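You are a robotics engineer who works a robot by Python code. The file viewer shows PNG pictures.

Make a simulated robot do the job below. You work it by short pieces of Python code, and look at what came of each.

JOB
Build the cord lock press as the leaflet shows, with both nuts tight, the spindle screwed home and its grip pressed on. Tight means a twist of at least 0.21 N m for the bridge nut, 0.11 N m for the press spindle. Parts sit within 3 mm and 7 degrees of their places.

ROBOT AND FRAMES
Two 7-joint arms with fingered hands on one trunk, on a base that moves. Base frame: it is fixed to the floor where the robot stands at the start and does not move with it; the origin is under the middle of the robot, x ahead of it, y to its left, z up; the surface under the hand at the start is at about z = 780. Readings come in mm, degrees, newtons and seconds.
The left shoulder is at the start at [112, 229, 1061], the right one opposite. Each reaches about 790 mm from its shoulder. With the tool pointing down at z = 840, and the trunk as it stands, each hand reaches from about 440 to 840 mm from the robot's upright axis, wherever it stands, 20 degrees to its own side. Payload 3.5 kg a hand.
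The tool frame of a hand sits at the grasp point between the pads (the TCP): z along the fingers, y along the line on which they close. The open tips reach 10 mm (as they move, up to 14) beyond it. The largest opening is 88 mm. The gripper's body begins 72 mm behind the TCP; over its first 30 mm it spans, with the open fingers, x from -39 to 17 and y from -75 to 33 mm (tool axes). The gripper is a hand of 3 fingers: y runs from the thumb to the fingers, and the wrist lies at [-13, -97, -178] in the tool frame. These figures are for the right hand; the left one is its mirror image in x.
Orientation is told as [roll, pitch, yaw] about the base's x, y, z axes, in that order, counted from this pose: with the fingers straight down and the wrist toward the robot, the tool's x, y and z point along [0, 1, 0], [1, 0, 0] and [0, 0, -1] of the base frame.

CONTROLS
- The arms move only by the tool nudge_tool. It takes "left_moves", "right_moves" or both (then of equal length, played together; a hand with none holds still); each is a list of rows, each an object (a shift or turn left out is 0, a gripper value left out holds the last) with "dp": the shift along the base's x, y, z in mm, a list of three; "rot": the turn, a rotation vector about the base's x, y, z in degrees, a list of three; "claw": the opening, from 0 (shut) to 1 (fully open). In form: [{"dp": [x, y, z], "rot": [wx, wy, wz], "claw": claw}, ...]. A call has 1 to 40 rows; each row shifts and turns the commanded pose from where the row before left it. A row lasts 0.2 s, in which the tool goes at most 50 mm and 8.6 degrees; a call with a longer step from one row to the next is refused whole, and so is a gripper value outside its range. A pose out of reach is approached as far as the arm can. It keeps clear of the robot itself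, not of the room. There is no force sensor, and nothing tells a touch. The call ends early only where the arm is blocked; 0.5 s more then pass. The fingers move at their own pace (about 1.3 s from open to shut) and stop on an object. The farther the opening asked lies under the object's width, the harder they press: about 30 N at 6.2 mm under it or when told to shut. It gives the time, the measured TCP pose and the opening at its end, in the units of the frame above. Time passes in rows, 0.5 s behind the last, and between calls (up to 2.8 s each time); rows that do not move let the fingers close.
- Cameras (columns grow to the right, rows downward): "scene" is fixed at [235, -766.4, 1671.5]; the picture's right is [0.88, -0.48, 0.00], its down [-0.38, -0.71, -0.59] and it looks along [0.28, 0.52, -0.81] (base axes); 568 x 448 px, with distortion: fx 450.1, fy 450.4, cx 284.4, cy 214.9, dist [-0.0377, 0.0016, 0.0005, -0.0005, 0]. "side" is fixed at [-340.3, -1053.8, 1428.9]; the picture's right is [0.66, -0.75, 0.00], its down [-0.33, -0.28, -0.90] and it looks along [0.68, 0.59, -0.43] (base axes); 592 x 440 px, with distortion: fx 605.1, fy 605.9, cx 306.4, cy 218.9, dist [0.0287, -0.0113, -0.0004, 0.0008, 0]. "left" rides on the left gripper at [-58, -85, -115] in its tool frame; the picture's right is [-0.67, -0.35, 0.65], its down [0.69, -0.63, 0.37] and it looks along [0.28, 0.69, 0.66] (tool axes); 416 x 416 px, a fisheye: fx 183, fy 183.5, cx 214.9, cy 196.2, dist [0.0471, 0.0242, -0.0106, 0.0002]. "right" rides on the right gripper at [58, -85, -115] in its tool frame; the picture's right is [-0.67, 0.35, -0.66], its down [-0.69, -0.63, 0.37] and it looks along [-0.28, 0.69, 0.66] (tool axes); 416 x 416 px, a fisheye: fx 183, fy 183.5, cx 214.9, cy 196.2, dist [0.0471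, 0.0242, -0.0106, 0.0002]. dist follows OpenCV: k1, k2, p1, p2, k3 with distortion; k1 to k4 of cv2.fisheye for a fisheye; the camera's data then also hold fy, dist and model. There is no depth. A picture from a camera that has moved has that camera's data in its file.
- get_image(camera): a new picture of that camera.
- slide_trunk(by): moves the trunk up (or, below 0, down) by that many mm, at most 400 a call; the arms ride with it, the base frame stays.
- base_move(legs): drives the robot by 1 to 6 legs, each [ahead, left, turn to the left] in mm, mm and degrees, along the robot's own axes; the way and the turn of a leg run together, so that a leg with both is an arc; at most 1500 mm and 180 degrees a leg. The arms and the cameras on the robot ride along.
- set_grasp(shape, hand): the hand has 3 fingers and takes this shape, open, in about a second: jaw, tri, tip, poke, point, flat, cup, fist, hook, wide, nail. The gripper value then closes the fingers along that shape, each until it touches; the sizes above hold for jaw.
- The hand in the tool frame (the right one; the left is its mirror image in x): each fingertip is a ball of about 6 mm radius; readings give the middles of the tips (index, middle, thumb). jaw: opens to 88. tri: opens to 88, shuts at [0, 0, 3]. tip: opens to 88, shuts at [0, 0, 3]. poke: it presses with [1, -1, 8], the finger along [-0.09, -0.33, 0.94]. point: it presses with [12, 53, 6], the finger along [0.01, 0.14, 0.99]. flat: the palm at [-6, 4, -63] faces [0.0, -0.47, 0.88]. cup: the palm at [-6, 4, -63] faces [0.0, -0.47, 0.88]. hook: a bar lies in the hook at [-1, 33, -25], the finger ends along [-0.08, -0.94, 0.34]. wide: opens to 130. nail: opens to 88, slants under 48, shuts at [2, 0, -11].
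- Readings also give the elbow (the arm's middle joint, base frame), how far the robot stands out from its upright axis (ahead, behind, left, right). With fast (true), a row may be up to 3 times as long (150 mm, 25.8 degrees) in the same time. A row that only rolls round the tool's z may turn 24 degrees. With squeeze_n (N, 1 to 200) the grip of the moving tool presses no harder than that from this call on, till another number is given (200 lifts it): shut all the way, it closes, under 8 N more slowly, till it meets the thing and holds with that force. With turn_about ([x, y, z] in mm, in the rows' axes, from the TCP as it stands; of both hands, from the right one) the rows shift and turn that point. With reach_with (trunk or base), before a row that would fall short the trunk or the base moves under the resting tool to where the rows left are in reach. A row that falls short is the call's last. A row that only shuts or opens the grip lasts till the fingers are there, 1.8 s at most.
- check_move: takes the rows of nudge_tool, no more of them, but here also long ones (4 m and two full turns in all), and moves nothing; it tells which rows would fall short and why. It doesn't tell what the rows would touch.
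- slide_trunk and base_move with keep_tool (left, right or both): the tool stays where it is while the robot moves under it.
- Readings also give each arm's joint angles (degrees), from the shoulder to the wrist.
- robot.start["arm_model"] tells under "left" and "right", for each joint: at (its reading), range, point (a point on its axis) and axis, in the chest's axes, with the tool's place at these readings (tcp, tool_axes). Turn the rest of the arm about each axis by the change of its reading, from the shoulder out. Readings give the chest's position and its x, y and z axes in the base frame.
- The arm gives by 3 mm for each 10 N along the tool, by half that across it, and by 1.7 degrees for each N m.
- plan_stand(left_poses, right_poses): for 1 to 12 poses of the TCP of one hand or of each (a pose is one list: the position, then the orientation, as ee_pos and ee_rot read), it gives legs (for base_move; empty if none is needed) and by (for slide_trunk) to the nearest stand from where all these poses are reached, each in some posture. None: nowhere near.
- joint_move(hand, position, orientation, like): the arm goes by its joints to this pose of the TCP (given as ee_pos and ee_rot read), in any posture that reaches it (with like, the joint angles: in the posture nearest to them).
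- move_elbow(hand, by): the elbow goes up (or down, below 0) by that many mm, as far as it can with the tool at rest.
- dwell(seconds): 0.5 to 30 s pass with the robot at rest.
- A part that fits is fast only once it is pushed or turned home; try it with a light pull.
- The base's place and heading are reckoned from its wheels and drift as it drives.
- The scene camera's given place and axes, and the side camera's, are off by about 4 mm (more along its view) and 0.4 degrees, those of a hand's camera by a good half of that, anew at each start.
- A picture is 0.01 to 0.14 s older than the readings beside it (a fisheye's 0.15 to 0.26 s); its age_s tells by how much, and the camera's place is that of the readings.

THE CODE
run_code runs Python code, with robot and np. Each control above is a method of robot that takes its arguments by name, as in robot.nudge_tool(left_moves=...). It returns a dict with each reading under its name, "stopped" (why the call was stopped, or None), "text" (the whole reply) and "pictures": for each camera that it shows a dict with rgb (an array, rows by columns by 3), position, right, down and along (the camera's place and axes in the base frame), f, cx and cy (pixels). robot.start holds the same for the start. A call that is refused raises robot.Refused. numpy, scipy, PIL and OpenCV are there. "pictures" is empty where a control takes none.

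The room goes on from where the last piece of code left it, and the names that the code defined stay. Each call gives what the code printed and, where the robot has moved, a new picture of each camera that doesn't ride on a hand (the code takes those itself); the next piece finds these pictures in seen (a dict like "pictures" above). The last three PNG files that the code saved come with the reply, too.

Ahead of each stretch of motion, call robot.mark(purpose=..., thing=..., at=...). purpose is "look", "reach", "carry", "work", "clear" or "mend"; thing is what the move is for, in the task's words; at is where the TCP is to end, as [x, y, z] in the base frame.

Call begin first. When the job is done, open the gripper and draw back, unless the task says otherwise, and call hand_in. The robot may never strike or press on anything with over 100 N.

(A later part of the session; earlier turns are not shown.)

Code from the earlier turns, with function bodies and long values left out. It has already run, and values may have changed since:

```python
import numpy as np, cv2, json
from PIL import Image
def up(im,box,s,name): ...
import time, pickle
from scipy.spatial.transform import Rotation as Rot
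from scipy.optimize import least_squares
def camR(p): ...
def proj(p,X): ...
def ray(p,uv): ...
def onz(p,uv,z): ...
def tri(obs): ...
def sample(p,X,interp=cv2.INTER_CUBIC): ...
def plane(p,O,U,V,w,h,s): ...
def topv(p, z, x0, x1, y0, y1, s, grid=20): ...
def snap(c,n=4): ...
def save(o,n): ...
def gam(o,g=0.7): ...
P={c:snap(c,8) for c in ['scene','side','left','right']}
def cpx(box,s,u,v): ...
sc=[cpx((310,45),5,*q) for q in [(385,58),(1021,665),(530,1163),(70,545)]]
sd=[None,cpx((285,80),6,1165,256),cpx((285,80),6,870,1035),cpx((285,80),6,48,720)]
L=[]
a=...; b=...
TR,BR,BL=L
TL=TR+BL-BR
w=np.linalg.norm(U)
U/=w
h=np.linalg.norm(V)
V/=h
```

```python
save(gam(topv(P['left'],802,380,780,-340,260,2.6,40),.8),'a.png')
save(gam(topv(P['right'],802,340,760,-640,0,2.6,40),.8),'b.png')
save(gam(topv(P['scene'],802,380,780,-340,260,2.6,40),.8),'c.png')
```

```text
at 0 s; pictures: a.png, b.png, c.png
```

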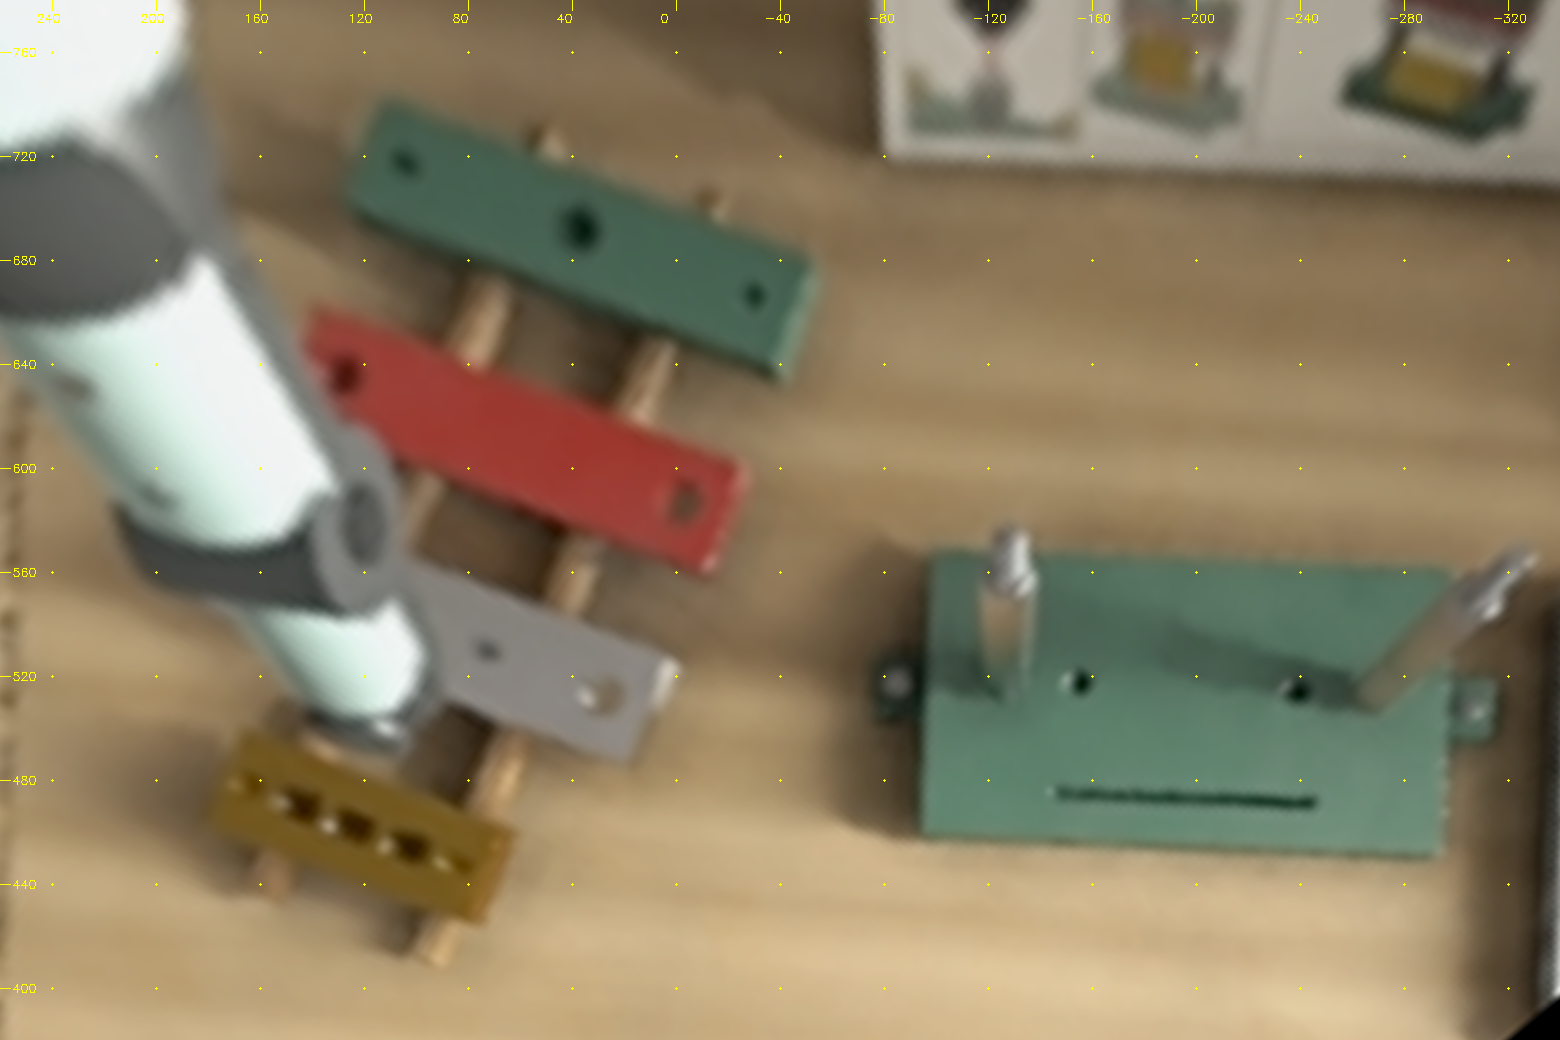

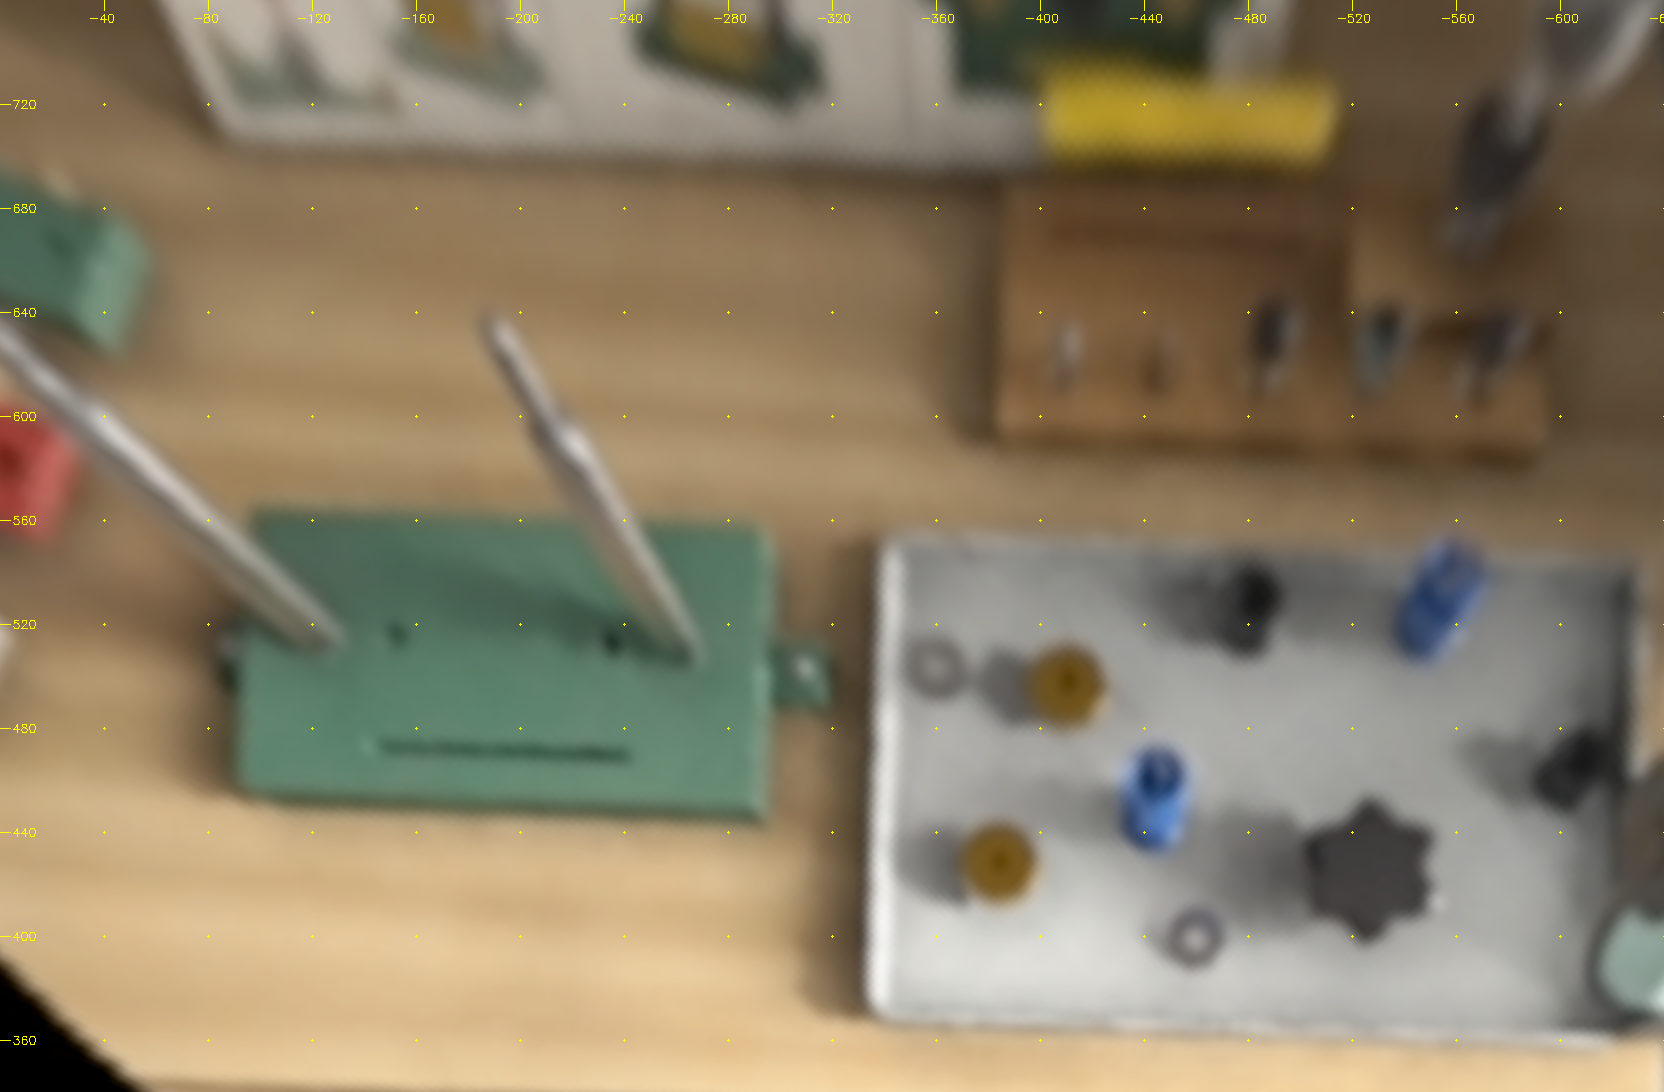

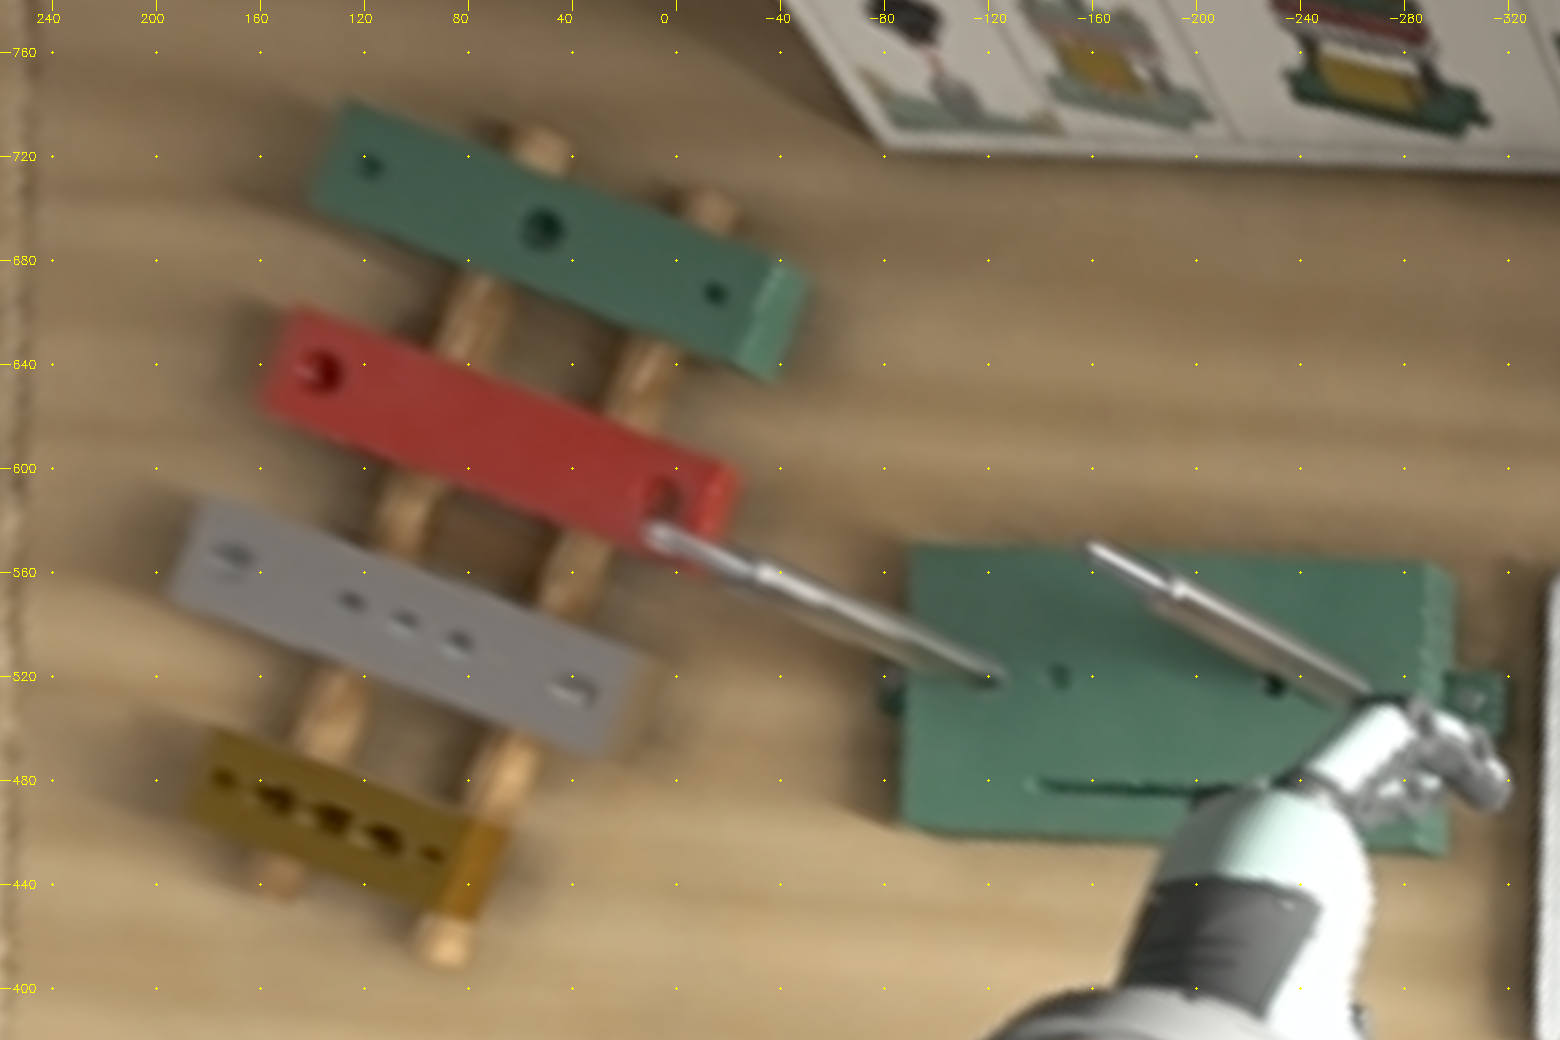

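```python
def tv(c,u,v,x1=780,y1=260,z=802,s=2.6): return proj(P[c],[x1-v/s,y1-u/s,z])
O={}
def add(n,c,uv): O.setdefault(n,{})[c]=np.array(uv)
for n,q in dict(hL=(1079,682),hR=(1297,690),FL=(932,549),FR=(1451,569),NR=(1443,856),NL=(921,836),tL=(1010,537),tR=(1524,556),b0=(405,161),b1=(580,229),b2=(755,295),r0=(345,375),r1=(685,501),g1=(604,696),p2=(488,651),d0=(240,784),d1=(457,863)).items(): add(n,'left',tv('left',*q))
for n,q in dict(hL=(1060,676),hR=(1273,684),FL=(911,543),FR=(1427,562),NL=(901,828),tL=(657,535),tR=(1098,549),b0=(370,166),b1=(542,229),b2=(714,293),r0=(320,373),r1=(662,494),g0=(232,557),g1=(573,688),p2=(459,643),d0=(224,777),d1=(431,853)).items(): add(n,'scene',tv('scene',*q))
for n,q in dict(hL=(840,531),hR=(1021,613),NL=(582,537),FL=(835,432),FR=(1262,619),NR=(1017,738),tL=(764,98),tR=(1078,215),b0=(741,152),b1=(812,212),b2=(885,277),r0=(548,207),r1=(683,339),g0=(341,230),g1=(464,367),p2=(420,318),d0=(153,294)).items(): add(n,'side',cpx((135,155),7,*q))
for n,q in dict(hL=(398,634),hR=(613,642),FL=(250,510),FR=(768,528),NL=(238,790),NR=(762,812),tR=(492,322),nut1=(999,862),nut2=(1067,684),w1=(1195,938),w2=(936,668),sp1=(1158,776),sp2=(1458,565),grip=(1370,868),sl1=(1257,590),sl2=(1590,755)).items(): add(n,'right',tv('right',*q,x1=760,y1=0))
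for n,q in dict(nut1=(276,372),nut2=(482,347),w1=(314,595),w2=(437,231),sp1=(408,452),sp2=(777,617),grip=(461,712),sl1=(659,468),sl2=(712,878),dw1=(768,186),dw2=(822,265),pu1=(889,344),pu2=(957,441),pu3=(1027,545),spin=(1167,418),blkNL=(685,175),blkNR=(1003,672),gL=(897,68),gR=(1055,280),trNL=(78,335),trFL=(515,140),trFR=(958,830),trNR=(455,1105)).items(): add(n,'scene',cpx((235,230),6,*q))
for n,q in dict(nut1=(317,490),nut2=(513,436),w1=(447,640),w2=(415,397),sp1=(499,461),sp2=(924,485),grip=(657,630),sl1=(742,462),sl2=(974,688),dw1=(724,262),dw2=(808,298),pu1=(906,315),pu2=(1012,355),pu3=(1120,399),spin=(1194,248),blkNL=(636,305),blkNR=(1152,524),gL=(808,128),gR=(1037,204),trNL=(85,512),trFL=(456,314),trFR=(1183,630),trNR=(822,905)).items(): add(n,'side',cpx((255,200),6,*q))
def corr(p,d):
    q=dict(p); R=camR(p); q['position']=p['position']+R.T@d[:3]
    R2=Rot.from_rotvec(np.radians(d[3:])).as_matrix().T@R
    q['right'],q['down'],q['along']=R2; return q
names=list(O); cams=['scene','side','left','right']
X0=np.array([tri([(P[c],uv) for c,uv in O[n].items()])[0] for n in names])
sig={'scene':[3,3,5,.3,.3,.3],'side':[3,3,5,.3,.3,.3],'left':[1.5,1.5,2,.2,.2,.2],'right':[1.5,1.5,2,.2,.2,.2]}
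def res(v):
    X=v[24:].reshape(-1,3); r=[]
    for i,c in enumerate(cams):
        q=corr(P[c],v[6*i:6*i+6]); r.append(v[6*i:6*i+6]/sig[c])
        idx=[k for k,n in enumerate(names) if c in O[n]]
        r.append(((proj(q,X[idx])-np.array([O[names[k]][c] for k in idx]))/0.3).ravel())
    return np.concatenate(r)
s=least_squares(res,np.r_[np.zeros(24),X0.ravel()],loss='soft_l1')
D={c:s.x[6*i:6*i+6] for i,c in enumerate(cams)}; print(D, np.sqrt(np.mean(s.fun**2)))
XX=dict(zip(names,s.x[24:].reshape(-1,3)))
for n in names: print(n,XX[n])
for a,b in [('hL','hR'),('tL','tR'),('b0','b2'),('r0','r1'),('g0','g1'),('d0','d1'),('FL','FR'),('FL','NL')]: 
    d=XX[a]-XX[b]; print(a,b,np.linalg.norm(d),np.degrees(np.arctan2(-d[0],d[1])))
```

```text
{'scene': array([ 0.34, -4.65, -3.38, -0.42, -0.12,  0.19]), 'side': array([ 0.41,  3.54, 13.11,  0.15, -0.04,  0.05]), 'left': array([ 0.18,  0.68,  0.84, -0.07,  0.13, -0.02]), 'right': array([ 1.09,  0.39, -0.94,  0.09,  0.09,  0.25])} 0.6742056048189436
hL [ 514.53 -154.49  808.06]
hR [ 511.32 -236.78  808.3 ]
FL [564.84 -98.75 808.15]
FR [ 557.52 -295.49  807.57]
NR [ 448.71 -292.82  809.64]
NL [456.15 -94.4  808.45]
tL [ 514.14 -126.84  950.27]
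tR [ 509.78 -265.52  949.41]
b0 [703.67  95.07 818.85]
b1 [679.5   30.87 818.54]
b2 [655.14 -33.39 818.19]
r0 [628.33 121.09 812.24]
r1 [582.55  -5.24 809.64]
g1 [507.04  23.35 816.01]
p2 [523.68  66.31 816.41]
d0 [474.65 157.62 815.61]
d1 [445.08  78.04 815.42]
g0 [556.21 151.77 816.53]
nut1 [ 429.29 -385.06  805.35]
nut2 [ 498.35 -411.46  804.94]
w1 [ 403.6  -460.48  793.8 ]
w2 [ 510.76 -358.98  794.79]
sp1 [ 449.02 -444.02  830.72]
sp2 [ 525.48 -552.08  830.16]
grip [ 422.55 -525.21  815.79]
sl1 [ 527.45 -483.12  810.46]
sl2 [ 466.04 -608.42  810.59]
dw1 [ 616.42 -413.25  824.  ]
dw2 [ 615.83 -448.9   822.52]
pu1 [ 615.09 -488.48  830.31]
pu2 [ 614.14 -529.79  830.5 ]
pu3 [ 612.37 -571.16  830.15]
spin [ 665.48 -565.19  862.28]
blkNL [ 601.21 -386.51  803.64]
blkNR [ 589.83 -597.69  804.28]
gL [ 671.39 -408.44  854.91]
gR [ 666.6  -505.39  858.31]
trNL [ 373.19 -336.89  803.65]
trFL [ 553.1  -343.35  804.31]
trFR [ 546.78 -632.54  800.92]
trNR [ 361.65 -626.18  801.93]
hL hR 82.36101807156626 -2.232501532824587
tL tR 138.74653712298925 -1.8015311107488152
b0 b2 137.31959126497165 -20.696803837775125
r0 r1 134.39690268840067 -19.918299915912037
g0 g1 137.5146000922122 -20.95156361284272
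d0 d1 84.90096616195162 -20.386824641293877
FL FR 196.87987504654942 -2.131935184423202
FL NL 108.78220234099207 -92.2913925869015
at 0 s; pictures: none, as the robot has not moved
```

```python
src = r'''
from scipy.ndimage import map_coordinates, gaussian_filter1d
R0=np.array([[0,1,0],[1,0,0],[0,0,-1.]]).T
def eeR(rot): return Rot.from_euler('xyz',rot,degrees=True).as_matrix()@R0
def Rz(a): return Rot.from_euler('z',a,degrees=True).as_matrix()
def RV(v): return Rot.from_rotvec(np.radians(v)).as_matrix()
PV={};PM={};PS={}
def par(n,v,s): PV[n]=float(v);PM[n]=float(v);PS[n]=float(s)
def pars(o,**k):
    for n,(v,s) in k.items(): par(o+'.'+n,v,s)
def G(o,pv=None):
    pv=PV if pv is None else pv
    return {k[len(o)+1:]:v for k,v in pv.items() if k.startswith(o+'.')}
def pose(g):
    return np.array([g['x'],g['y'],g['z']]), Rz(g.get('a',0))@RV([g.get('rx',0),g.get('ry',0),0])
# primitives in the object's frame: ('box',x0,x1,y0,y1,z0,z1), ('cyl',x,y,r,z0,z1), ('hole',x,y,r,z), ('line',A,B)
def edges(prims,c):
    Xs=[];Ts=[];Vs=[];K=[]
    def put(X,T,v,k):
        Xs.append(X);Ts.append(np.broadcast_to(T,X.shape));Vs.append(np.broadcast_to(v,len(X)));K.extend([k]*len(X))
    def line(A,B,v,n,k):
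        A=np.array(A,float);B=np.array(B,float);t=((np.arange(n)+1)/(n+1))[:,None]
        put(A+(B-A)*t,(B-A)/np.linalg.norm(B-A),v,k)
    for ip,pr in enumerate(prims):
        k=pr[0]; opt=pr[-1] if isinstance(pr[-1],dict) else {}
        if opt.get('noedge'): continue
        if k=='box':
            x0,x1,y0,y1,z0,z1=pr[1:7]; nx,ny,nz=opt.get('n',(10,30,3))
            fx=[c[0]<x0,c[0]>x1];fy=[c[1]<y0,c[1]>y1];fz=[c[2]<z0,c[2]>z1]
            thin=lambda d,h,e: True
            for j,z in enumerate((z0,z1)):
                if j==0 and not opt.get('bot'): continue
                for i,x in enumerate((x0,x1)): line([x,y0,z],[x,y1,z],fx[i] or fz[j],ny,ip)
                for i,y in enumerate((y0,y1)): line([x0,y,z],[x1,y,z],fy[i] or fz[j],nx,ip)
            if nz:
              for i,x in enumerate((x0,x1)):
                for j,y in enumerate((y0,y1)): line([x,y,z0],[x,y,z1],fx[i] or fy[j],nz,ip)
        elif k in('cyl','hole'):
            x,y,r=pr[1:4]; n=opt.get('nc',20); a=np.arange(n)*2*np.pi/n
            N=np.stack([np.cos(a),np.sin(a),0*a],1);T=np.stack([-np.sin(a),np.cos(a),0*a],1)
            if k=='hole':
                v=np.ones(n,bool)
                if opt.get('near'): v=(N@(c-[x,y,0]))>-opt.get('nf',0.0)*np.hypot(c[0]-x,c[1]-y)
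                put(N*r+[x,y,pr[4]],T,v,ip); continue
            z0,z1=pr[4:6]; d=np.array([c[0]-x,c[1]-y,0]);dn=np.linalg.norm(d);d=d/dn
            front=N@d>r/dn
            if opt.get('top',1): put(N*r+[x,y,z1],T,(~front) if opt.get('top',1)==2 else True,ip)
            if opt.get('bot'): put(N*r+[x,y,z0],T,front,ip)
            ns=opt.get('ns',6)
            if ns:
                s=min(r/dn,.99);e=np.array([-d[1],d[0],0])
                for sg in(1,-1):
                    q=np.array([x,y,0])+r*(s*d+sg*np.sqrt(1-s*s)*e)
                    line(q+[0,0,z0],q+[0,0,z1],True,ns,ip)
        elif k=='line': line(pr[1],pr[2],True,opt.get('n',10),ip)
    if not Xs: return np.zeros((0,3)),np.zeros((0,3)),np.zeros(0,bool),np.zeros(0,int)
    return np.vstack(Xs),np.vstack(Ts),np.concatenate(Vs),np.array(K)
def hits(pr,X,c,m):
    d=c-X; lo=np.full(len(X),0.0);hi=np.ones(len(X))
    def slab(i,a,b):
        nonlocal lo,hi
        di=np.where(np.abs(d[:,i])<1e-9,1e-9,d[:,i]);t0=(a-X[:,i])/di;t1=(b-X[:,i])/di
        lo=np.maximum(lo,np.minimum(t0,t1));hi=np.minimum(hi,np.maximum(t0,t1))
    if pr[0]=='box':
        for i in range(3): slab(i,pr[1+2*i]-m,pr[2+2*i]+m)
    elif pr[0]=='cyl':
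        slab(2,pr[4]-m,pr[5]+m);q=X[:,:2]-pr[1:3];A=(d[:,:2]**2).sum(1)+1e-9;B=(q*d[:,:2]).sum(1);C=(q*q).sum(1)-(pr[3]+m)**2
        disc=B*B-A*C;s=np.sqrt(np.maximum(disc,0));lo=np.maximum(lo,(-B-s)/A);hi=np.where(disc>0,np.minimum(hi,(-B+s)/A),-1)
    else: return np.zeros(len(X),bool)
    return hi>lo
def caphit(X,c,A,B,r):
    out=np.zeros(len(X),bool);d=c-X;dd=(d*d).sum(1)
    for t in np.linspace(0,1,max(2,int(np.linalg.norm(B-A)/r*2.5)+1)):
        q=A+(B-A)*t;s=np.clip(((q-X)*d).sum(1)/dd,0,1);out|=np.linalg.norm(X+d*s[:,None]-q,axis=1)<r
    return out
def handcaps(st,cam):
    C=[]
    for h in('left','right'):
        p=np.array(st[h+'_ee_pos']);R=eeR(st[h+'_ee_rot']);m=np.array([1 if h=='right' else -1,1,1]);W=lambda q:p+R@(np.array(q,float))
        ft=np.array(st[h+'_fingertips'])
        for t,b in zip(ft,[[8,18,-80],[-12,18,-80],[0,-38,-75]]):
            b=np.array(b)*m; mid=(t+b)/2+[0,np.sign(b[1])*(7+(50-abs(t[1]))*.2),0]; m2=(t*.6+mid*.4)+[0,np.sign(b[1])*2,0]
            C+=[(W(t),W(m2),8.5),(W(m2),W(mid),11.5),(W(mid),W(b),15)]
        C.append((W(np.array([-10,0,-92])*m),W(np.array([-10,-40,-110])*m),30))
        if cam!=h:
            w=W(np.array([-13,-97,-178])*m);C+=[(W(np.array([-10,-40,-110])*m),w,58),(w,np.array(st[h+'_elbow']),75),(W(np.array([58,-85,-115])*m),w,25)]
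    return C
OBJ={}   # name -> (prims function, shape-parameter owner)
def prims_of(o,pv=None):
    f,sh=OBJ[o];g={**G(sh,pv),**G(o,pv)};return f(g),pose(g)
VW={}
def camof(v,pv=None):
    pv=PV if pv is None else pv
    d=np.array([pv['%s.%d'%(v['cam'],i)] for i in range(6)])
    q=corr(v['pic'],d)
    if v['name']+'.0' in pv:
        e=np.array([pv['%s.%d'%(v['name'],i)] for i in range(6)]);p=np.array(v['st'][v['cam']+'_ee_pos']);R=RV(e[3:])
        q['position']=p+e[:3]+R@(q['position']-p)
        for k in('right','down','along'): q[k]=R@q[k]
    return q
def CV(n): return camof(VW[n])
SIGP=[.2,.2,.2,.08,.08,.08]
def addview(name,cam,pic,st,objs,occ=()):
    VW[name]=dict(name=name,cam=cam,pic=pic,st={k:v for k,v in st.items() if k!='pictures'},objs=list(objs),occ=list(occ),meas={},mask=[],skip=set())
    if cam in('left','right'):
        for i in range(6): par('%s.%d'%(name,i),0,SIGP[i])
def wedges(o,c,pv=None):
    pr,(t,R)=prims_of(o,pv);X,T,V,K=edges(pr,R.T@(c-t));return X@R.T+t,T@R.T,V,K
def visible(v,o,X,V,c,mm):
    V=V.copy()
    for o2 in v['objs']+v['occ']:
        pr,(t,R)=prims_of(o2);Xl=(X-t)@R;cl=R.T@(c-t)
        for q in pr:
            if o2==o: V&=~hits(q,Xl,cl,-0.35)
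            else:
                dirn=(cl-Xl);dirn/=np.linalg.norm(dirn,axis=1)[:,None]
                V&=~hits(q,Xl+dirn*(mm*2.5),cl,mm)
    for A,B,r in handcaps(v['st'],v['cam']): V&=~caphit(X,c,A,B,r)
    return V
def measure(name,rng=2.0,objs=None,thr=3.0):
    v=VW[name];q=camof(v);c=q['position'];im=v['pic']['rgb'].astype(float);H,Wd=im.shape[:2]
    for o in (objs or v['objs']):
        X,T,V,K=wedges(o,c)
        if len(X)==0: continue
        dist=np.linalg.norm(X-c,axis=1).mean()
        V=visible(v,o,X,V,c,1.0*dist/q['f'])
        uv=proj(q,X);t=proj(q,X+T*.1)-uv;t/=np.linalg.norm(t,axis=1)[:,None]+1e-12;n=np.stack([-t[:,1],t[:,0]],1)
        V&=(uv[:,0]>5)&(uv[:,0]<Wd-6)&(uv[:,1]>5)&(uv[:,1]<H-6)
        if q['model']=='fisheye': V&=np.hypot(uv[:,0]-q['cx'],uv[:,1]-q['cy'])<205
        for x0,y0,x1,y1 in v['mask']: V&=~((uv[:,0]>x0)&(uv[:,0]<x1)&(uv[:,1]>y0)&(uv[:,1]<y1))
        for oo,k in v['skip']:
            if oo==o: V&=K!=k
        idx=np.nonzero(V)[0]
        if len(idx)==0: v['meas'].pop(o,None);continue
        s=np.arange(-rng-1.5,rng+1.51,.125)
        pts=uv[idx,None,None]+n[idx,None,None]*s[None,:,None,None]+t[idx,None,None]*np.array([-.7,0,.7])[None,None,:,None]
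        if 'spl' not in v:
            from scipy.ndimage import spline_filter
            v['spl']=[spline_filter(im[...,k],3) for k in range(3)]
        pf=np.stack([map_coordinates(v['spl'][k],[pts[...,1],pts[...,0]],order=3,prefilter=False).mean(2) for k in range(3)],-1)
        g=gaussian_filter1d(pf,3,axis=1,order=1)*8;gm=np.linalg.norm(g,axis=2)
        pk=np.zeros_like(gm,bool);pk[:,1:-1]=(gm[:,1:-1]>=gm[:,:-2])&(gm[:,1:-1]>gm[:,2:]);pk&=np.abs(s)<=rng
        sc=np.where(pk,gm*np.exp(-.5*(s/(rng*.7))**2),0);j=sc.argmax(1);ar=np.arange(len(idx));ok=(sc[ar,j]>0)&(gm[ar,j]>thr)
        j=np.clip(j,1,len(s)-2);a,b,cc=gm[ar,j-1],gm[ar,j],gm[ar,j+1];off=s[j]+.125*np.clip(.5*(a-cc)/np.minimum(a-2*b+cc,-1e-9),-1,1)
        w=np.clip(b/15,0.2,1)
        # fewer weight where samples crowd in the picture
        u=uv[idx];dens=(np.linalg.norm(u[:,None]-u[None],axis=2)<1.5).sum(1);w=w/np.sqrt(dens)
        if ok.sum(): v['meas'][o]=(idx[ok],(uv[idx]+n[idx]*off[:,None])[ok],n[idx][ok],w[ok])
        else: v['meas'].pop(o,None)
PTS=[]  # (view,obj,fn(g)->local point,uv,sigma)
def solve(views,free,it=4,sig=.3,verbose=True):
    fr=[k for k in PV if PS[k]>0 and any(k==f or k.startswith(f+'.') for f in free)]
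    ix={k:i for i,k in enumerate(fr)};byo={}
    for k in fr: byo.setdefault(k.rsplit('.',1)[0],[]).append(k)
    for _ in range(it):
        Hh=np.diag([1/PS[k]**2 for k in fr]);b=np.array([(PV[k]-PM[k])/PS[k]**2 for k in fr]);allr={}
        for nm in views:
            v=VW[nm];q=camof(v);c=q['position'];ck=byo.get(v['cam'],[])+byo.get(nm,[]);qs=[]
            for k in ck:
                PV[k]+=1e-3;qs.append(camof(v));PV[k]-=1e-3
            items=[(o,(lambda o=o,m=m:wedges(o,c)[0][m[0]]),m[1],m[2],m[3]/sig) for o,m in v['meas'].items()]
            for vn,o,fn,uv,sg in PTS:
                if vn==nm:
                    def f(o=o,fn=fn):
                        g={**G(OBJ[o][1]),**G(o)};t,R=pose(g);X=t+R@np.array(fn(g),float);return np.array([X,X])
                    items.append((o,f,np.array([uv,uv]),np.eye(2),np.ones(2)/sg))
            for o,f,uv,n,w in items:
                ok=list(dict.fromkeys(byo.get(o,[])+byo.get(OBJ[o][1],[])))
                if not ok and not ck: continue
                X=f();r=((proj(q,X)-uv)*n).sum(1);J=[]
                for qq in qs: J.append((((proj(qq,X)-uv)*n).sum(1)-r)/1e-3)
                for k in ok:
                    PV[k]+=1e-3;J.append((((proj(q,f())-uv)*n).sum(1)-r)/1e-3);PV[k]-=1e-3
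                J=np.array(J).T;ww=w**2/(1+(r/(1.3*sig))**2);ii=[ix[k] for k in ck+ok]
                Hh[np.ix_(ii,ii)]+=J.T@(J*ww[:,None]);b[ii]+=J.T@(ww*r);allr.setdefault(nm,[]).append(r)
        d=-np.linalg.solve(Hh,b)
        for k,x in zip(fr,d): PV[k]+=x
    global SD;SD=dict(zip(fr,np.sqrt(np.diag(np.linalg.inv(Hh)))))
    if verbose: print({k:(len(np.concatenate(r)),round(float(np.median(np.abs(np.concatenate(r)))),2)) for k,r in allr.items()})
def fit(views,free,rngs=(2.5,1.5,1.2),objs=None):
    for i,r in enumerate(rngs):
        for nm in views: measure(nm,r,[o for o in objs if o in VW[nm]['objs']] if objs else None)
        solve(views,free,3,verbose=(i==len(rngs)-1))
def show(*os):
    for o in os: print(o,' '.join('%s=%.2f%s'%(k,x,'(%.2f)'%SD[o+'.'+k] if o+'.'+k in SD else '') for k,x in G(o).items()))
def overlay(name,box=None,s=4,g=.75,objs=None,dots=True,lines=True):
    v=VW[name];q=camof(v);im=v['pic']['rgb'];box=box or (0,0,im.shape[1],im.shape[0]);x0,y0,x1,y1=box
    o=gam(cv2.resize(im[y0:y1,x0:x1],None,fx=s,fy=s,interpolation=cv2.INTER_CUBIC),g).copy()
    f=lambda u:tuple(int(z) for z in np.round(((u-[x0,y0]+.5)*s-.5)*8))
    for ob in (v['objs'] if objs is None else objs):
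        X,T,V,K=wedges(ob,q['position'])
        if lines and len(X):
            for u in proj(q,X[V]): cv2.circle(o,f(u),10,(255,0,255),-1,cv2.LINE_AA,3)
        if dots and ob in v['meas']:
            for u in v['meas'][ob][1]: cv2.circle(o,f(u),10,(0,255,0),-1,cv2.LINE_AA,3)
    return o
def around(name,X,h):
    u=proj(CV(name),X);H,W=VW[name]['pic']['rgb'].shape[:2];x0=int(np.clip(u[0]-h,0,W-2*h));y0=int(np.clip(u[1]-h,0,H-2*h));return (x0,y0,x0+2*h,y0+2*h)
'''
open('lib.py','w').write(src); exec(src)
for c in cams:
    for i in range(6): par('%s.%d'%(c,i),0,[[3,3,8,.3,.3,.3],[2,2,2,.25,.25,.25]][c in('left','right')][i]); PV['%s.%d'%(c,i)]=D[c][i]
def f_base(g):
    s=g['sp']/2
    return [('box',-g['w0'],g['w1'],-g['L']/2,g['L']/2,-g['H'],0,dict(n=(20,36,3))),
      ('cyl',0,s,g['r'],0,g['hs'],dict(top=0,ns=16)),('cyl',0,-s,g['r'],0,g['hs'],dict(top=0,ns=16)),
      ('cyl',0,s,g['rs'],g['hs'],g['ht'],dict(top=2,ns=6,nc=12)),('cyl',0,-s,g['rs'],g['hs'],g['ht'],dict(top=2,ns=6,nc=12)),
      ('hole',0,g['dp']/2,g['rh'],0,dict(nc=12)),('hole',0,-g['dp']/2,g['rh'],0,dict(nc=12))]
OBJ['base']=(f_base,'S_base')
pars('base',x=(512.5,5),y=(-196,5),z=(808,5),a=(2.0*-1,3))
pars('S_base',sp=(138,3),w0=(60,3),w1=(49,3),L=(198,3),H=(20,2),r=(7,1),hs=(108,.01),rs=(3.5,1),ht=(142,3),dp=(83,2),rh=(3.3,.7))
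def f_plate(g):
    pr=[('box',-g['W']/2,g['W']/2,-g['L']/2,g['L']/2,-g['H'],0,dict(n=(7,26,2),bot=1))]
    for sg in(1,-1): pr.append(('hole',0,sg*g['sp']/2,g['r'],0,dict(nc=16)))
    if 'rc' in g: pr.append(('hole',0,0,g['rc'],0,dict(nc=16)))
    if 'pp' in g:
        for sg in(1,-1): pr.append(('hole',0,sg*g['pp'],g['rc'],0,dict(nc=16)))
    return pr
for o,(x,y,z),S in [('die',(459.8,117.8,815.5),dict(W=(36,3),L=(104,4),H=(14,3),sp=(83,2),r=(3.3,1),rc=(6,1),pp=(22,2))),('grey',(531.6,87.5,816),dict(W=(42,3),L=(174,4),H=(14,3),sp=(138,2),r=(7.5,1),rc=(4,1),pp=(22,2))),('red',(605.5,58,811),dict(W=(42,3),L=(174,4),H=(10,3),sp=(138,2),r=(7.5,1))),('bridge',(679.5,31,818.5),dict(W=(42,3),L=(174,4),H=(16,3),sp=(138,2),r=(4,1),rc=(7,1)))]:
    OBJ[o]=(f_plate,'S_'+o);pars(o,x=(x,5),y=(y,5),z=(z,5),a=(-20.6,3));pars('S_'+o,**S)
def f_ring(g):
    return [('cyl',0,0,g['r'],-g['H'],0,dict(bot=1,ns=int(g.get('ns',3)),nc=28)),('hole',0,0,g['ri'],0,dict(nc=14))]
pars('S_nut',r=(15,2),H=(12,3),ri=(3.5,1)); pars('S_sl',r=(12,2),H=(20,3),ri=(7.5,1)); pars('S_sp',r=(12,2),H=(40,3),ri=(8,1),ns=(8,0)); pars('S_w',r=(11,2),H=(2.5,1),ri=(4,1),ns=(0,0))
for o in ['nut1','nut2','sl1','sl2','sp1','sp2','w1','w2']:
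    OBJ[o]=(f_ring,'S_'+o[:-1]);pars(o,x=(XX[o][0],5),y=(XX[o][1],5),z=(XX[o][2],5))
def f_blk(g): return [('box',0,g['W'],-g['L'],0,-g['H'],0,dict(n=(14,30,2)))]
OBJ['blk']=(f_blk,'S_blk');pars('blk',x=(600,5),y=(-386.5,5),z=(804,4),a=(-2.5,3));pars('S_blk',W=(92,6),L=(211,5),H=(15,3))
ST=robot.start
ALL=['base','die','grey','red','bridge','nut1','nut2','sl1','sl2','sp1','sp2','w1','w2','blk']
for c in cams: addview(c+'0',c,P[c],ST,ALL)
SH=['S_base','S_die','S_grey','S_red','S_bridge','S_nut','S_sl','S_sp','S_w','S_blk']
t=time.time()
V0=[c+'0' for c in cams]
fit(V0,cams+V0+ALL+SH,(1.8,1.3,1.0)); print(time.time()-t)
show(*cams,*ALL,*SH)
save(overlay('scene0',(170,90,460,425),4),'a.png');save(overlay('side0',(135,155,485,370),4),'b.png');save(overlay('left0',(200,70,416,330),5),'c.png')
```

```text
{'scene0': (1366, 0.19), 'side0': (1288, 0.16), 'left0': (962, 0.19), 'right0': (979, 0.26)}
16.228313446044922
scene 0=2.26(1.41) 1=-2.21(1.52) 2=-1.81(2.23) 3=-0.25(0.08) 4=-0.13(0.08) 5=0.14(0.09)
side 0=-1.33(1.86) 1=0.87(1.45) 2=14.97(2.94) 3=0.08(0.06) 4=0.11(0.09) 5=-0.11(0.07)
left 0=3.70(1.24) 1=-1.20(1.16) 2=0.95(1.10) 3=-0.24(0.12) 4=-0.38(0.11) 5=-0.07(0.11)
right 0=-1.00(1.09) 1=1.50(1.10) 2=-5.36(1.11) 3=0.30(0.12) 4=0.71(0.10) 5=0.16(0.10)
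base x=512.76(1.03) y=-194.77(1.01) z=808.43(1.09) a=-1.90(0.11)
die x=459.04(1.28) y=115.31(1.42) z=816.47(1.15) a=-20.40(0.26)
grey x=533.85(1.29) y=88.78(1.39) z=814.56(1.13) a=-20.61(0.14)
red x=607.67(1.32) y=61.16(1.38) z=809.11(1.16) a=-20.48(0.14)
bridge x=681.77(1.38) y=34.14(1.38) z=816.89(1.17) a=-20.35(0.14)
nut1 x=431.49(1.00) y=-385.13(1.00) z=806.08(1.10)
nut2 x=501.06(1.02) y=-411.37(1.03) z=805.84(1.11)
sl1 x=529.77(1.05) y=-482.32(1.10) z=810.92(1.11)
sl2 x=467.87(1.07) y=-608.83(1.23) z=810.92(1.11)
sp1 x=449.88(1.00) y=-444.86(1.04) z=831.47(1.10)
sp2 x=525.96(1.08) y=-553.10(1.18) z=831.48(1.11)
w1 x=404.58(1.01) y=-461.49(1.05) z=795.67(1.13)
w2 x=512.90(1.04) y=-359.43(1.03) z=795.71(1.13)
blk x=602.39(1.09) y=-384.95(1.08) z=803.05(1.12) a=-2.11(0.13)
S_base sp=137.89(0.38) w0=59.36(0.20) w1=50.93(0.21) L=196.90(0.49) H=20.01(2.00) r=6.76(0.06) hs=108.00(0.01) rs=4.12(0.11) ht=139.98(0.51) dp=82.78(0.80) rh=3.32(0.28)
S_die W=38.83(0.30) L=101.23(0.66) H=15.40(0.35) sp=83.18(0.96) r=3.75(0.34) rc=5.98(0.21) pp=21.48(0.38)
S_grey W=43.91(0.21) L=174.11(0.67) H=14.28(0.29) sp=139.58(0.84) r=6.97(0.26) rc=4.32(0.31) pp=22.34(0.56)
S_red W=43.13(0.21) L=172.63(0.63) H=8.33(0.30) sp=138.76(0.77) r=7.66(0.24)
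S_bridge W=43.03(0.21) L=172.09(0.64) H=16.04(0.28) sp=138.66(0.99) r=4.04(0.33) rc=7.37(0.32)
S_nut r=14.32(0.11) H=10.76(0.33) ri=3.71(0.23)
S_sl r=12.33(0.09) H=20.06(0.31) ri=7.87(0.14)
S_sp r=11.79(0.09) H=37.51(0.41) ri=8.07(0.15) ns=8.00
S_w r=11.78(0.13) H=4.03(0.38) ri=3.68(0.20) ns=0.00
S_blk W=94.91(0.31) L=212.30(0.56) H=15.01(3.00)
at 0 s; pictures: a.png, b.png, c.png
```

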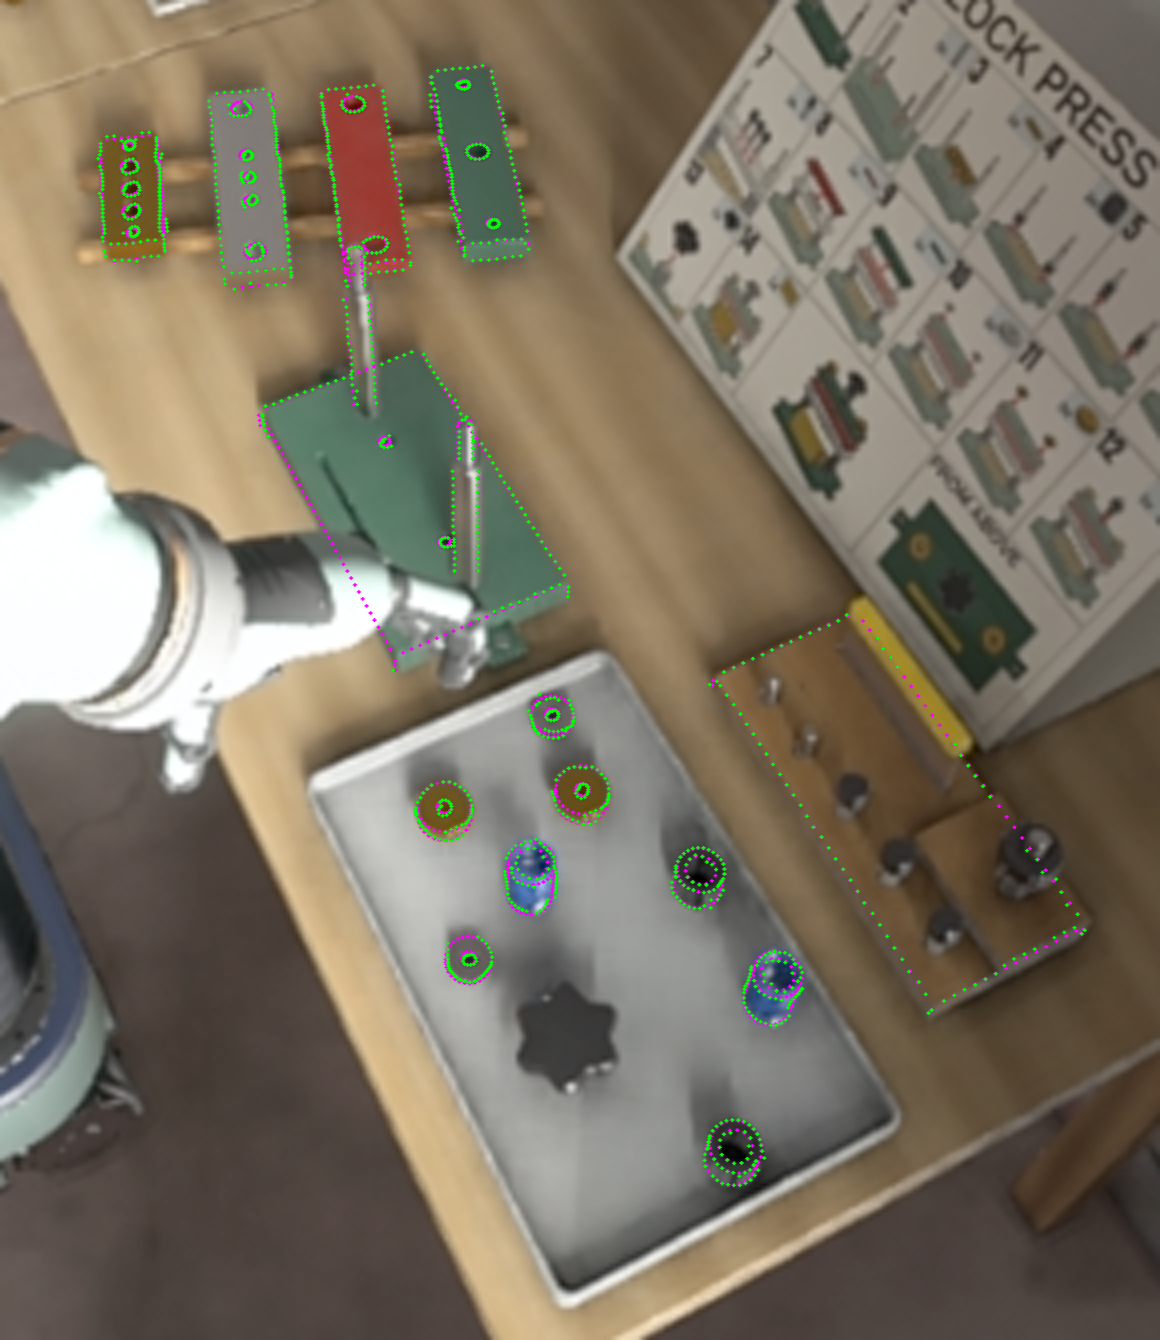

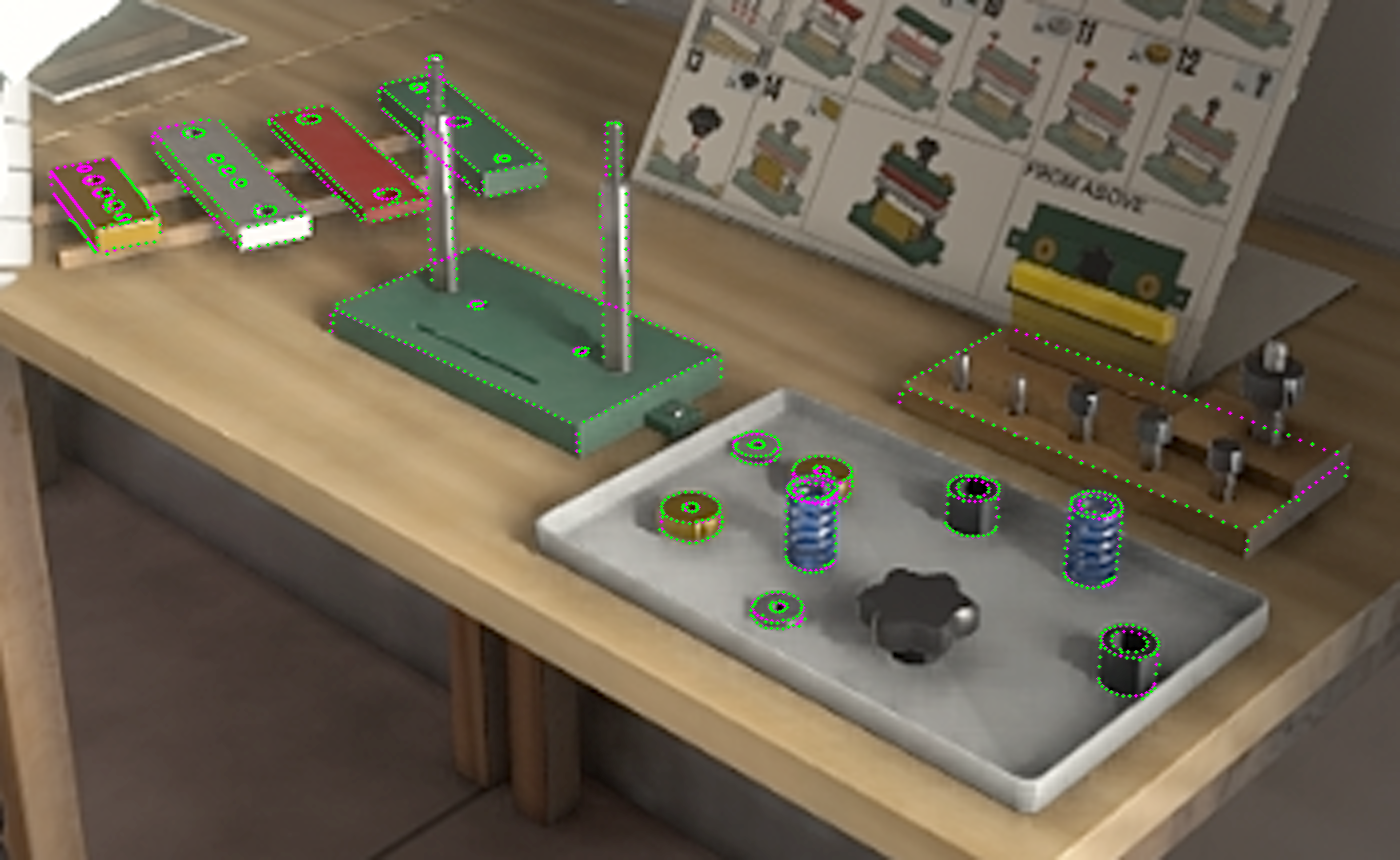

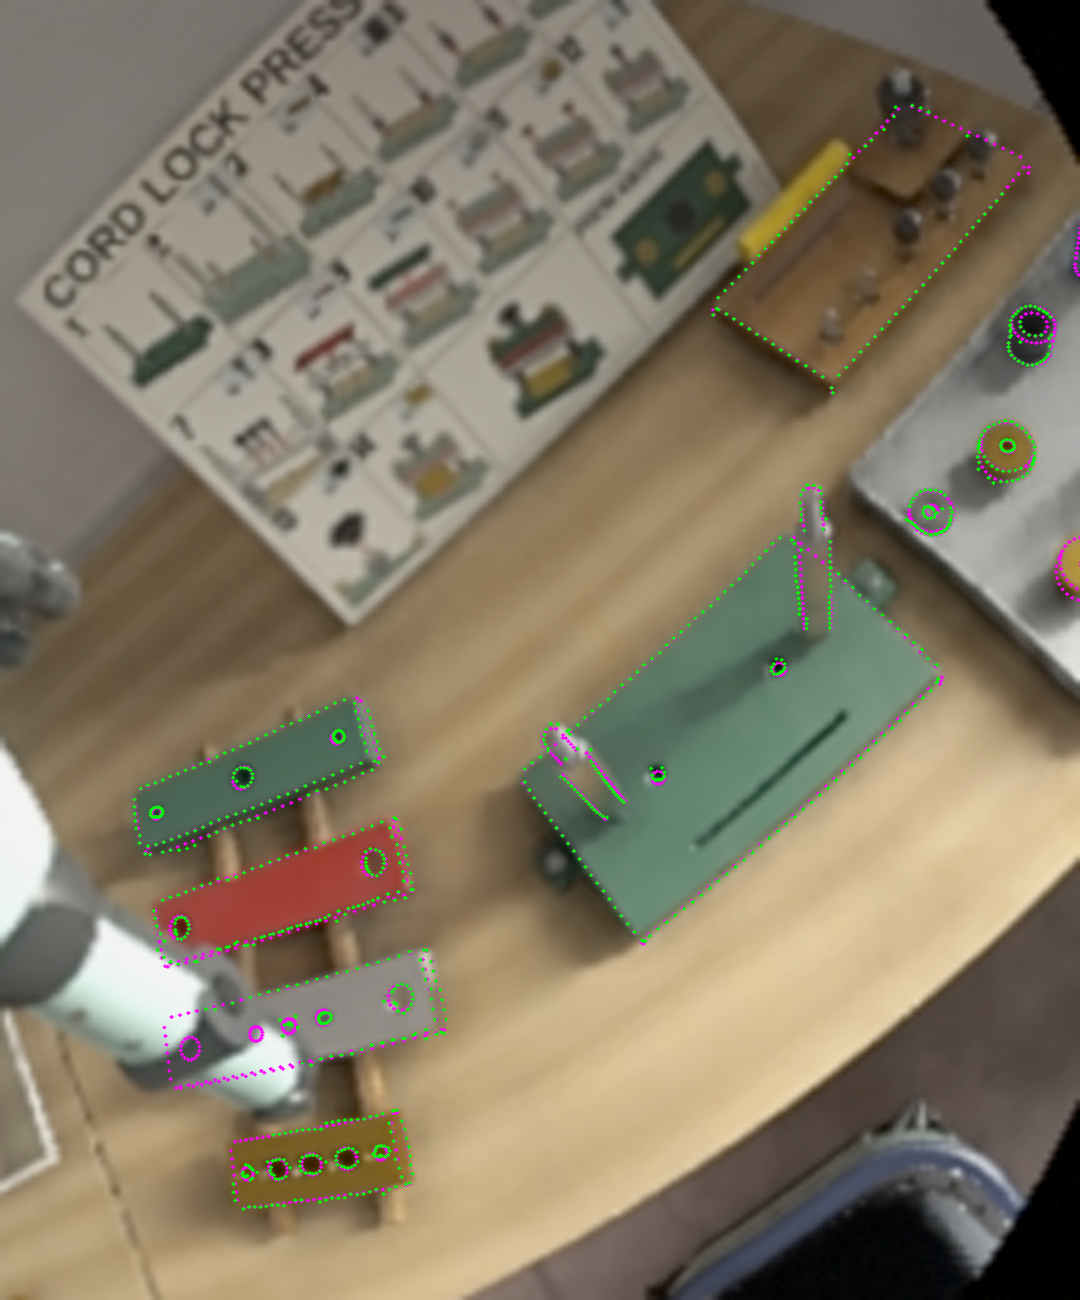

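```python
up(P['side']['rgb'],(230,0,370,165),7,'a.png')
up(P['scene']['rgb'],(110,0,290,80),7,'b.png')
up(P['scene']['rgb'],(110,170,310,300),7,'c.png')
AM=robot.start['arm_model']
def fk(h,q,st):
    m=AM[h];R=np.eye(3);t=np.zeros(3);pts=[]
    for i in range(7):
        a=np.array(m['axis'][i]);p=np.array(m['point'][i]);pts.append(R@p+t)
        Ri=RV(a*(q[i]-m['at'][i]));t=t+R@(p-Ri@p);R=R@Ri
    C=np.array(st['chest axes']).T;c=np.array(st['chest position'])
    return c+C@(R@np.array(m['tcp'])+t),C@R@np.array(m['tool_axes']).T,np.array(pts)@C.T+c
print(fk('right',ST['right_joint angles'],ST))
def rows_to(p0,Ra,p1,Rb,n):
    rv=Rot.from_matrix(Rb@Ra.T).as_rotvec(degrees=True)
    return [dict(dp=list((np.array(p1)-p0)/n),rot=list(rv/n)) for i in range(n)]
p0=np.array(ST['right_ee_pos']);Ra=eeR(ST['right_ee_rot'])
for p1,rot in [([618,-412,820],[0,0,0]),([618,-412,820],[25,0,0]),([512,-237,830],[-25,0,0]),([514,-127,840],[30,0,0]),([514,-127,945],[0,0,90]),([514,-127,945],[0,0,-90]),([514,-265,945],[0,0,150]),([514,-265,945],[0,0,-120])]:
    r=robot.check_move(right_moves=rows_to(p0,Ra,p1,eeR(rot),20)); print(p1,rot,r['text'])
print(r.keys())
```

```text
(array([ 331.97, -475.39, 1131.34]), array([[-0.,  1.,  0.],
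       [ 1.,  0., -0.],
       [-0.,  0., -1.]]), array([[  92.82, -173.68, 1028.05],
       [ 116.97, -235.5 , 1039.77],
       [  68.15, -300.81, 1078.55],
       [ -22.79, -461.06, 1184.84],
       [  54.72, -484.93, 1236.06],
       [ 234.95, -488.27, 1309.08],
       [ 268.02, -488.17, 1265.15]]))
[618, -412, 820] [0, 0, 0] every row is in reach
right fingertips at the last pose, as now bent (base frame): [[665.0, -407.0, 819.0], [666.0, -421.0, 818.0], [566.0, -412.0, 820.0]]
[618, -412, 820] [25, 0, 0] every row is in reach
right fingertips at the last pose, as now bent (base frame): [[665.0, -406.0, 821.0], [666.0, -418.0, 814.0], [566.0, -411.0, 820.0]]
[512, -237, 830] [-25, 0, 0] every row is in reach
right fingertips at the last pose, as now bent (base frame): [[559.0, -232.0, 827.0], [560.0, -245.0, 832.0], [460.0, -236.0, 830.0]]
[514, -127, 840] [30, 0, 0] every row is in reach
right fingertips at the last pose, as now bent (base frame): [[561.0, -120.0, 842.0], [562.0, -132.0, 834.0], [462.0, -125.0, 840.0]]
[514, -127, 945] [0, 0, 90] every row is in reach
right fingertips at the last pose, as now bent (base frame): [[507.0, -77.0, 945.0], [521.0, -76.0, 944.0], [512.0, -176.0, 946.0]]
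[514, -127, 945] [0, 0, -90] right hand would fall short: row 16, 17, 18, 19, 20 (row 16: the arm would meet the other arm; short by 7.0 mm and 1.0 degrees; another posture of the arm reaches the last pose; with reach_with the robot looks for a place from which the rows are in reach)
right fingertips at the last pose, as now bent (base frame): [[517.0, -175.0, 945.0], [503.0, -176.0, 944.0], [512.0, -76.0, 946.0]]
[514, -265, 945] [0, 0, 150] right hand would fall short: row 10, 11, 12, 13, 14, 15, 16, 17, 18, 19, 20 (row 10: joint 1, 5 at its end (1 is at the shoulder); short by 14.0 mm and 7.0 degrees; another posture of the arm reaches the last pose; with reach_with the robot looks for a place from which the rows are in reach)
right fingertips at the last pose, as now bent (base frame): [[467.0, -243.0, 945.0], [474.0, -231.0, 944.0], [556.0, -289.0, 946.0]]
[514, -265, 945] [0, 0, -120] right hand would fall short: row 15, 16, 17, 18, 19, 20 (row 15: joint 2, 7 at its end (1 is at the shoulder); short by 6.0 mm and 2.0 degrees; another posture of the arm reaches the last pose; with reach_with the robot looks for a place from which the rows are in reach)
right fingertips at the last pose, as now bent (base frame): [[492.0, -309.0, 945.0], [480.0, -302.0, 944.0], [537.0, -220.0, 946.0]]
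dict_keys(['stopped', 'text', 'right hand would fall short', 'right fingertips at the last pose, as now bent (base frame)', 'pictures'])
at 0 s; pictures: scene, side, a.png, b.png, c.png
```

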